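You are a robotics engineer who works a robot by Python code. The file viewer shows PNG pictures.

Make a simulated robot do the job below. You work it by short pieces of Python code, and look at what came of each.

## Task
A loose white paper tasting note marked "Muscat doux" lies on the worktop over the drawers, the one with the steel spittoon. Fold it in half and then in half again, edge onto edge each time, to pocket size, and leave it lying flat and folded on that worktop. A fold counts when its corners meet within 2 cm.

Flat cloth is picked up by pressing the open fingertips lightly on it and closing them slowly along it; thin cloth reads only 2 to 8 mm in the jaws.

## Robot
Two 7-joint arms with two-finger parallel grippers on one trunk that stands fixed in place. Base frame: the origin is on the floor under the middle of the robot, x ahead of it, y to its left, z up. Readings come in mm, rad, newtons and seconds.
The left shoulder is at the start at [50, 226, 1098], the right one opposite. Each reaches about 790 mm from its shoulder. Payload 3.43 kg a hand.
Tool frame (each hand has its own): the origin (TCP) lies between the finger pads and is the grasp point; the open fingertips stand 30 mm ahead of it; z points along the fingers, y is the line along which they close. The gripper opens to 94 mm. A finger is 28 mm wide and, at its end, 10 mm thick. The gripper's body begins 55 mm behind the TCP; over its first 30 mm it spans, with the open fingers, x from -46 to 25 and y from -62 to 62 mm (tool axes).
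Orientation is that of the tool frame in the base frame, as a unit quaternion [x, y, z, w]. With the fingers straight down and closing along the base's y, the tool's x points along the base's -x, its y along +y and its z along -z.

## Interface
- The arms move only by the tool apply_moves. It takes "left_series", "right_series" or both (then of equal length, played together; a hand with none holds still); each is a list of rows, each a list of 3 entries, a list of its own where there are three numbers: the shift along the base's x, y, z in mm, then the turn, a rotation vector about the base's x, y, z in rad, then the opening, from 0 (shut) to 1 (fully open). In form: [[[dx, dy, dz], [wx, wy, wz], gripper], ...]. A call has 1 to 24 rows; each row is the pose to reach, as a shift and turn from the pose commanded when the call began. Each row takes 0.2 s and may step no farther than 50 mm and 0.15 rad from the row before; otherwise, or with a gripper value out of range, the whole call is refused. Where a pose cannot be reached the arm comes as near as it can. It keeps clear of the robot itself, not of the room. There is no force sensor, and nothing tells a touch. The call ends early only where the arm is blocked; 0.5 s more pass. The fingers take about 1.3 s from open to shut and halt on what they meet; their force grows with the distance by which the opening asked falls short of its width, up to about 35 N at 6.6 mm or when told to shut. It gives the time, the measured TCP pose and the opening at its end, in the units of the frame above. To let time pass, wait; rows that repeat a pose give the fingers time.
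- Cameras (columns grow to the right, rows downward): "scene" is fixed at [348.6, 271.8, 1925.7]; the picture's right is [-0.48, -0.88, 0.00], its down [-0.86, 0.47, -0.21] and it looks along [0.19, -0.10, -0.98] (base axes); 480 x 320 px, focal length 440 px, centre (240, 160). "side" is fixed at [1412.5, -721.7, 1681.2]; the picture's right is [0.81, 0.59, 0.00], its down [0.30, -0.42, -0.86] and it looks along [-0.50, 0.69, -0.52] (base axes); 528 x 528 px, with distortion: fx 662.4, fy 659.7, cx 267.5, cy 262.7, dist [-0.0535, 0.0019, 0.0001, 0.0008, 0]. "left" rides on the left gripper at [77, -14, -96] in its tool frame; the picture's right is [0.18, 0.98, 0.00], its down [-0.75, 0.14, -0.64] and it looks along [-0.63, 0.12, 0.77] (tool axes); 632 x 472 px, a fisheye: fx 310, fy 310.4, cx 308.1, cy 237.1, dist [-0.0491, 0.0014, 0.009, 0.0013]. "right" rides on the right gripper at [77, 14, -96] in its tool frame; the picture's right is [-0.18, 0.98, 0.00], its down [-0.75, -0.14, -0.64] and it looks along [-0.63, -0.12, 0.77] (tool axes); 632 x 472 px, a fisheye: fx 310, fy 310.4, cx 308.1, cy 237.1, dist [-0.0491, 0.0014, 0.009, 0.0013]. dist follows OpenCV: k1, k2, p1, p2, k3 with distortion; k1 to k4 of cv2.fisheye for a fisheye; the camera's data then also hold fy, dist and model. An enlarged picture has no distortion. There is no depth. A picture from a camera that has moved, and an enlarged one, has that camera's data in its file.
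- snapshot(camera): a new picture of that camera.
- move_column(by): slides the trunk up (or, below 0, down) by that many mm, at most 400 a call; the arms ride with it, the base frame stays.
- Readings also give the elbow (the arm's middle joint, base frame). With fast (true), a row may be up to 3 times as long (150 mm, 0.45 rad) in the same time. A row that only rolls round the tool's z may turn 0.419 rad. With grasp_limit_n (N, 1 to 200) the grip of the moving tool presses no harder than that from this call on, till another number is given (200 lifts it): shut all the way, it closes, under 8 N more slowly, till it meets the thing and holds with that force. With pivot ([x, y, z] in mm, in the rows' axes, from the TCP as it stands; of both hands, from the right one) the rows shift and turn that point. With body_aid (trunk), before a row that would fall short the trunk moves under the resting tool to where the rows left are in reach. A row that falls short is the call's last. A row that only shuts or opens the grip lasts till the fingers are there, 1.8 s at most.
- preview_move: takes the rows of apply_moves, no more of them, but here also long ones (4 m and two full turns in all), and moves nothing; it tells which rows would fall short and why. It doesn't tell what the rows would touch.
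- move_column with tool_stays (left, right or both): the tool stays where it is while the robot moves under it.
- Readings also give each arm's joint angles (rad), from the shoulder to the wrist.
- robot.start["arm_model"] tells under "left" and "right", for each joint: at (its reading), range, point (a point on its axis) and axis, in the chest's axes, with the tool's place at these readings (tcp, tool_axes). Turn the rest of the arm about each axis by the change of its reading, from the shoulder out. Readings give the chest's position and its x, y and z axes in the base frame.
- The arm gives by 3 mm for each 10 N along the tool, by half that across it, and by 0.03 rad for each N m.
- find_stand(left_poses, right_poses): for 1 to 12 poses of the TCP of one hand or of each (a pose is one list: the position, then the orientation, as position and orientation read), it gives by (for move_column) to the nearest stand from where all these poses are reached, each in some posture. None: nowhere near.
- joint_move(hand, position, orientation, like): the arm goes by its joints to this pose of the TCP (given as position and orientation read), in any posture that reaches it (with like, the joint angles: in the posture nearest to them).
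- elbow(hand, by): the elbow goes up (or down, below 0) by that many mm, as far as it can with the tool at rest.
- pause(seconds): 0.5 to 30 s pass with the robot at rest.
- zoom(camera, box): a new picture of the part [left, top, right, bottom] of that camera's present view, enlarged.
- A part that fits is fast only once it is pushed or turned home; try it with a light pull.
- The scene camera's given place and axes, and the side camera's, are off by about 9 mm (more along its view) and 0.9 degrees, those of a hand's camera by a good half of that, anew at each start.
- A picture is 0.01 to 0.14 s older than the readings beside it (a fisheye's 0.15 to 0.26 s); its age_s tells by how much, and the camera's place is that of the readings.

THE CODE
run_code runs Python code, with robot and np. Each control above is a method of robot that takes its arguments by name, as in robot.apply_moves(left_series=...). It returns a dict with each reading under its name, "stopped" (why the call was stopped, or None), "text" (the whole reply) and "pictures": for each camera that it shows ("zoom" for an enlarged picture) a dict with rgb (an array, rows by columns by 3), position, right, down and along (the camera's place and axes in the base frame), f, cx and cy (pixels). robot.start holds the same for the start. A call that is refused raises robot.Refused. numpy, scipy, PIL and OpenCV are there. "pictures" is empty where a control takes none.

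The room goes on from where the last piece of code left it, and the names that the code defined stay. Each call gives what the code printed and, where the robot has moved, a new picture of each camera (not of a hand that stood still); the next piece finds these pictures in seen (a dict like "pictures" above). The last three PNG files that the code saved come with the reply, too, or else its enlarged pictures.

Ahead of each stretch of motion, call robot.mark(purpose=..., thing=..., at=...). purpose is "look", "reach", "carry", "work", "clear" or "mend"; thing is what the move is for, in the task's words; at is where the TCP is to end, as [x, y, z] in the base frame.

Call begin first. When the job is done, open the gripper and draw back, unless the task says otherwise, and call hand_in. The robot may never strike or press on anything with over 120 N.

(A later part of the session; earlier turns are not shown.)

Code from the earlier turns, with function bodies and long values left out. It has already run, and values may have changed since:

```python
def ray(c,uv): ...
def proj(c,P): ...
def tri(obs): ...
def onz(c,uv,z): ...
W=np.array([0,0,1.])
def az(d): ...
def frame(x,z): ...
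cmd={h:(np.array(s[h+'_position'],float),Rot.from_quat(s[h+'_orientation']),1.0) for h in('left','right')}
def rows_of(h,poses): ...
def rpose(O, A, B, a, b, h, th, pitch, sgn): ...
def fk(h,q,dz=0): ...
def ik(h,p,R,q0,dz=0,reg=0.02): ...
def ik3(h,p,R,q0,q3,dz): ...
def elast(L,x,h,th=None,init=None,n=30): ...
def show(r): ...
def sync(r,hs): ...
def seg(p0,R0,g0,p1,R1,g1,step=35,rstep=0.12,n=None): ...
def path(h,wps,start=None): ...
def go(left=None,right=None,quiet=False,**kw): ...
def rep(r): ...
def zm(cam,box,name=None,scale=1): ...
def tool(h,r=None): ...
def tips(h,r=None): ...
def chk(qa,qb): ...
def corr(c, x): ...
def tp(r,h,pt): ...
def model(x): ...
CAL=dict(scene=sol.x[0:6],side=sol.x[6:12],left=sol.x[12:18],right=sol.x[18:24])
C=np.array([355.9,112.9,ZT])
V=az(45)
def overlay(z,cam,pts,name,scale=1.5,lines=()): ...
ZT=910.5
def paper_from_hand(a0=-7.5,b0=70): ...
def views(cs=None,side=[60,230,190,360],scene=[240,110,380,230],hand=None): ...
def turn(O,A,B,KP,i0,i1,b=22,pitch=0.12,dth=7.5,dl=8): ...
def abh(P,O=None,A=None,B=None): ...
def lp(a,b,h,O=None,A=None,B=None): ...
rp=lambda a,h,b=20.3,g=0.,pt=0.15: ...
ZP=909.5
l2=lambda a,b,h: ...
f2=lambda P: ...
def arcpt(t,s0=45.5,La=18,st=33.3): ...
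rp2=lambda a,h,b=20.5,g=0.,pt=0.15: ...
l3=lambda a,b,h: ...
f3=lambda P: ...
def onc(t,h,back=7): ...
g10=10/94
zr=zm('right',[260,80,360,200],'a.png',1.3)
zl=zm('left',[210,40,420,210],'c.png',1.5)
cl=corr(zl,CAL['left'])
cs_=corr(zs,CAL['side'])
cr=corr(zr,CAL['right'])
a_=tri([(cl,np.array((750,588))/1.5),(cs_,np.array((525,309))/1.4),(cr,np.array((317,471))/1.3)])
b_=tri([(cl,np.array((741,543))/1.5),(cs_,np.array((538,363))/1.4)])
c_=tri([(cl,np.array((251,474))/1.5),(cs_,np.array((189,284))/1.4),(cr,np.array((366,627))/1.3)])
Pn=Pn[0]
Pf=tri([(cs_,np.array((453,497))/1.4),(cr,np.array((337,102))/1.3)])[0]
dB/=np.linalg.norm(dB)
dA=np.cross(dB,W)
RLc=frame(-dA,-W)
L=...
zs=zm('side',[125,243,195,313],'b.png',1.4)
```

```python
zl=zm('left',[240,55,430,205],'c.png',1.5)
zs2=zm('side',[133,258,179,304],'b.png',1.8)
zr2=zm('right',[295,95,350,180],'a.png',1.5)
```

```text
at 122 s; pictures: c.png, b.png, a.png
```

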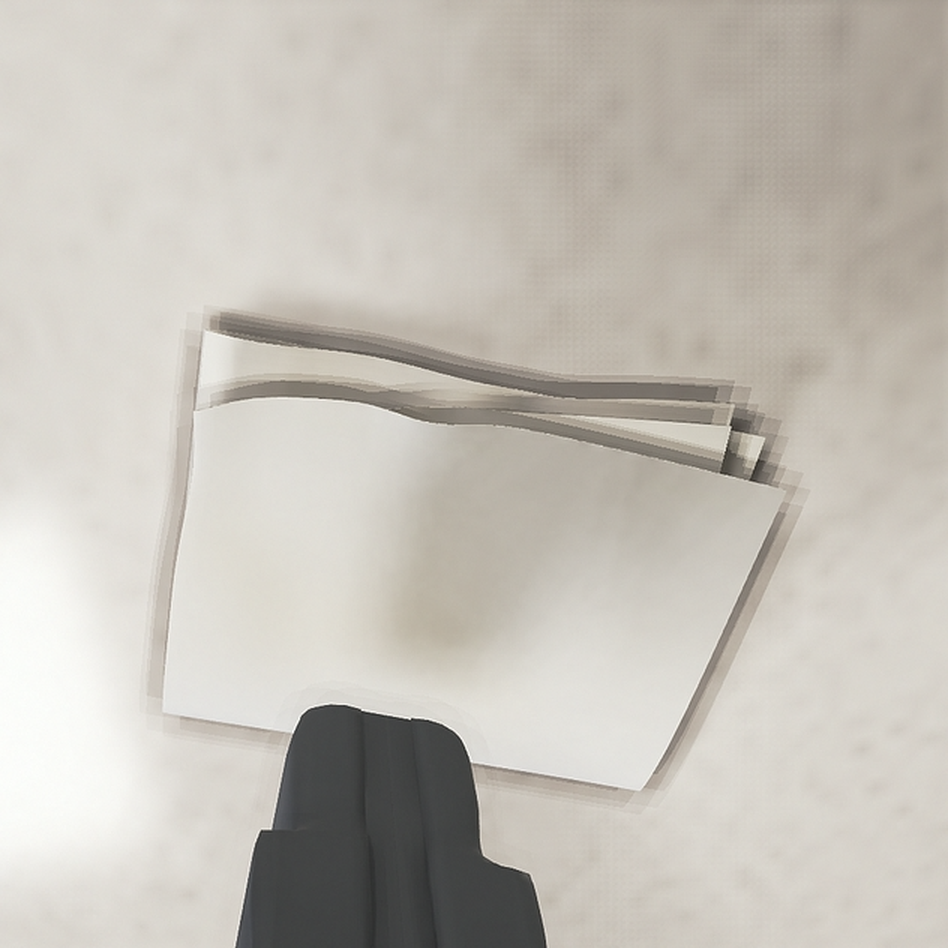

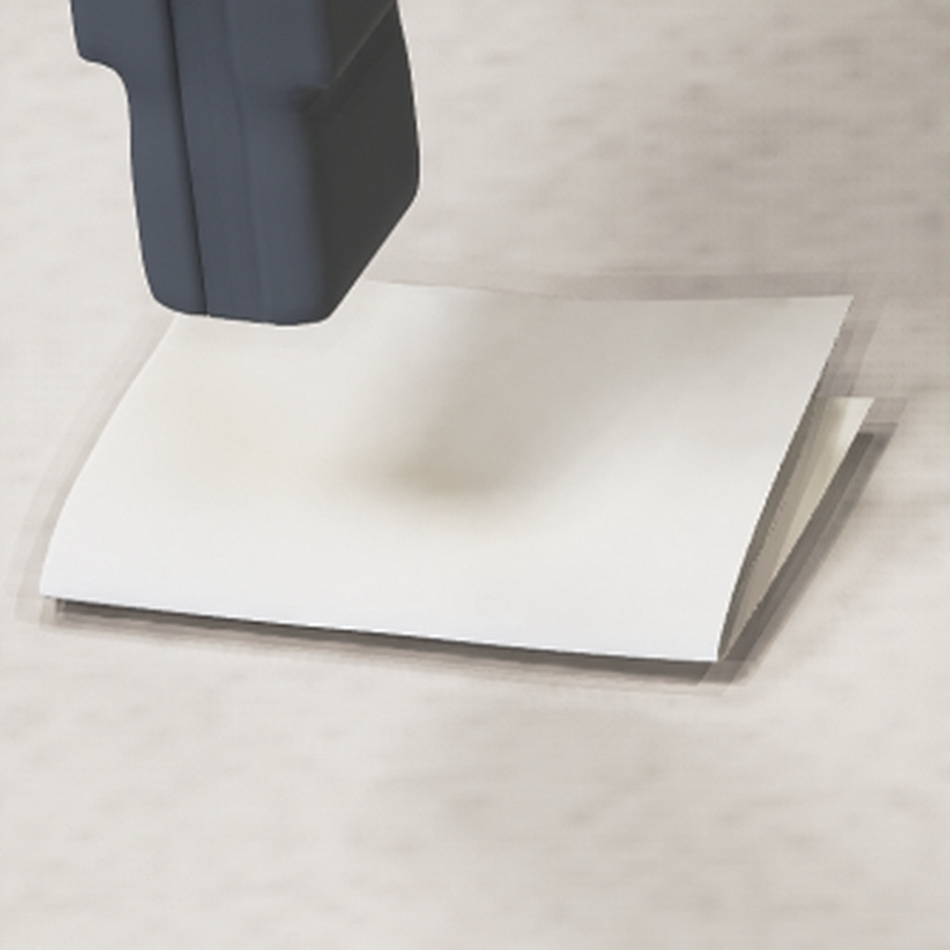

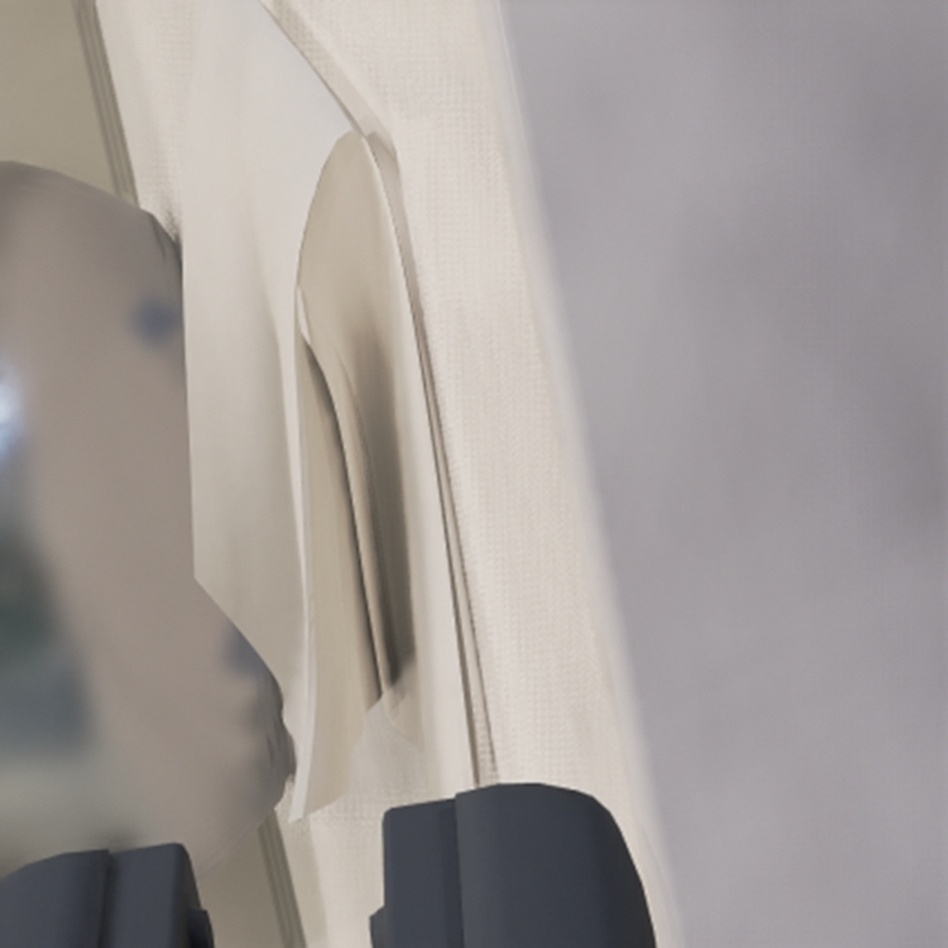

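```python
cl=corr(zl,CAL['left']);cs_=corr(zs2,CAL['side']);cr=corr(zr2,CAL['right'])
a_=tri([(cl,np.array((785,490))/1.5),(cs_,np.array((853,295))/1.8),(cr,np.array((195,576))/1.5)]);print('top open',f3(a_[0]),a_[1])
b_=tri([(cl,np.array((765,437))/1.5),(cs_,np.array((874,398))/1.8)]);print('bottom open',f3(b_[0]),b_[1],np.linalg.norm(a_[0]-b_[0]))
c_=tri([(cl,np.array((194,411))/1.5),(cr,np.array((289,821))/1.5)]);print('top closed',f3(c_[0]),c_[1])
d_=tri([(cl,np.array((204,331))/1.5),(cr,np.array((481,860))/1.5)]);print('low closed',f3(d_[0]),d_[1],np.linalg.norm(c_[0]-d_[0]))
i_=tri([(cl,np.array((735,403))/1.5),(cr,np.array((384,700))/1.5)]);print('inner',f3(i_[0]),i_[1],np.linalg.norm(a_[0]-i_[0]), 'if on table',np.linalg.norm(a_[0]-onz(cl,np.array((735,403))/1.5,ZP+2)))
Pn=tri([(cl,np.array((162,712))/1.5),(cs_,np.array((40,595))/1.8)])[0];Pf=tri([(cl,np.array((640,791))/1.5),(cs_,np.array((717,660))/1.8)])[0]
print('size',np.linalg.norm(Pn-Pf),np.linalg.norm(Pn-d_[0]),np.linalg.norm(Pf-b_[0]),'v',[(P-C)@V for P in(Pn,d_[0])])
```

```text
top open [ 3.99 58.06 17.13] [0.6, 1.0, 0.7]
bottom open [ 1.81 58.42  2.29] [0.6, 0.6] 15.005464248026822
top closed [ 12.94 -12.28  16.69] [0.1, 0.1]
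low closed [  7.06 -13.43   3.34] [0.3, 0.3] 14.63795528551021
inner [-5.21 50.54  4.42] [3.9, 3.9] 17.409440827819047 if on table 17.417960700730173
size 73.82762872597048 53.20512871228541 52.3803132088237 v [np.float64(48.02549220719442), np.float64(67.30713349804854)]
at 122 s; pictures: none, as the robot has not moved
```

```python
pl=np.array([440,235,1090.]);prr=rp2(70,75,-55)
robot.mark(purpose='clear',thing='tasting note',at=list(map(float,pl)))
L=path('left',[(pl,cmd['left'][1],1.0,dict(n=8))])
Rr=path('right',[(prr[0],prr[1],1.0,dict(n=8))])
pv=robot.preview_move(left_series=rows_of('left',L),right_series=rows_of('right',Rr))['text'];print(pv)
if 'every row' in pv:
    r=go(left=L,right=Rr)
    robot.pause(seconds=3)
zs3=zm('side',[133,258,179,304],'b.png',1.8)
zc3=zm('scene',[235,130,315,200],'c.png',2)
```

```text
every row is in reach
left [ 438.3  234.8 1090.8] err [-1.7 -0.2  0.8] rot(mrad) [-4. -2. -4.] w 94.1 q [ 1.7   0.89 -1.36  1.79  1.72 -1.84 -0.23]
right [370.7 -35.3 990.2] err [ 0.53 -1.2   0.22] rot(mrad) [ 2.  2. -4.] w 93.8 q [ 1.42  0.45 -2.16  2.44  2.74  1.72 -2.81]
at 127 s; pictures: scene, right, left, side, b.png, c.png
```

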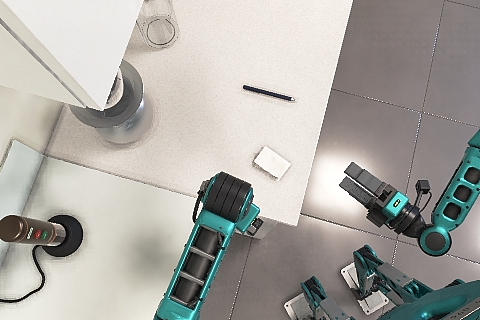

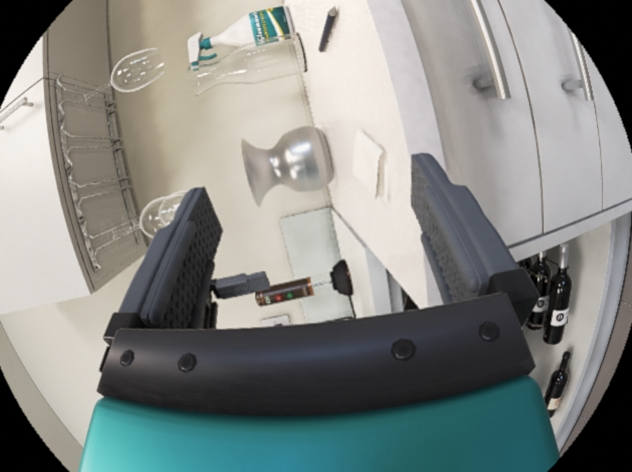

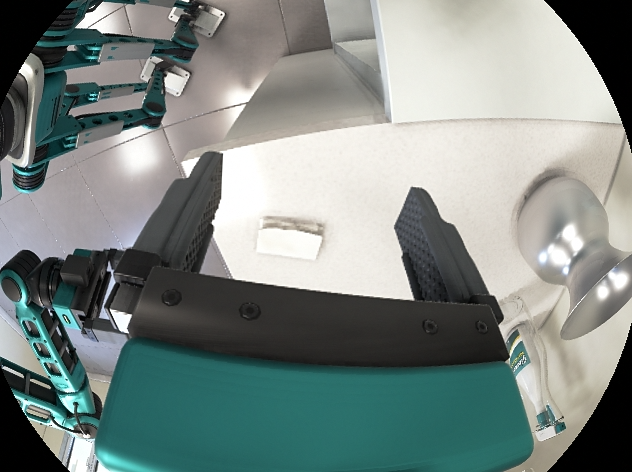

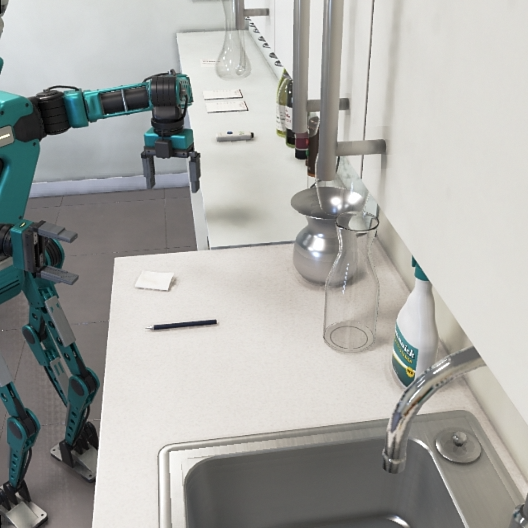

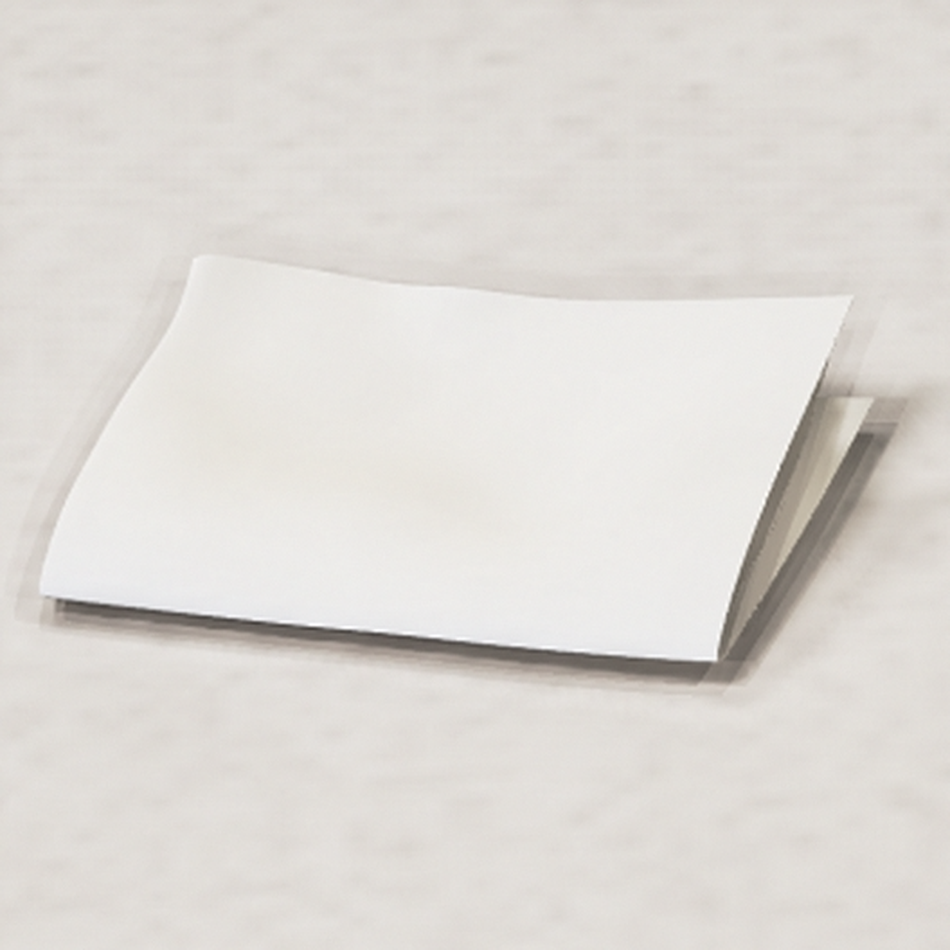

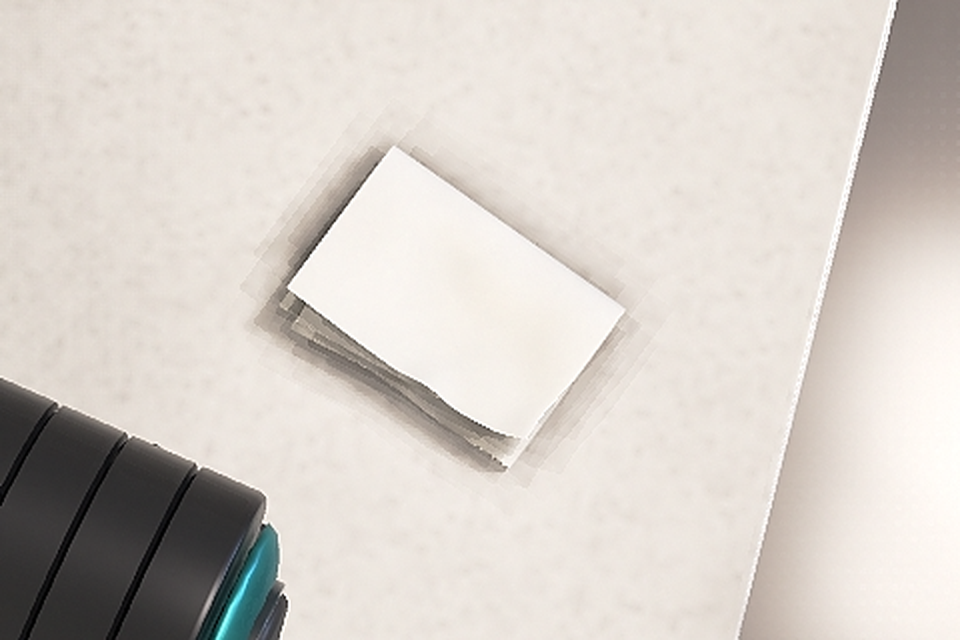

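Request:
hand_in()

```text
Handed in.
```

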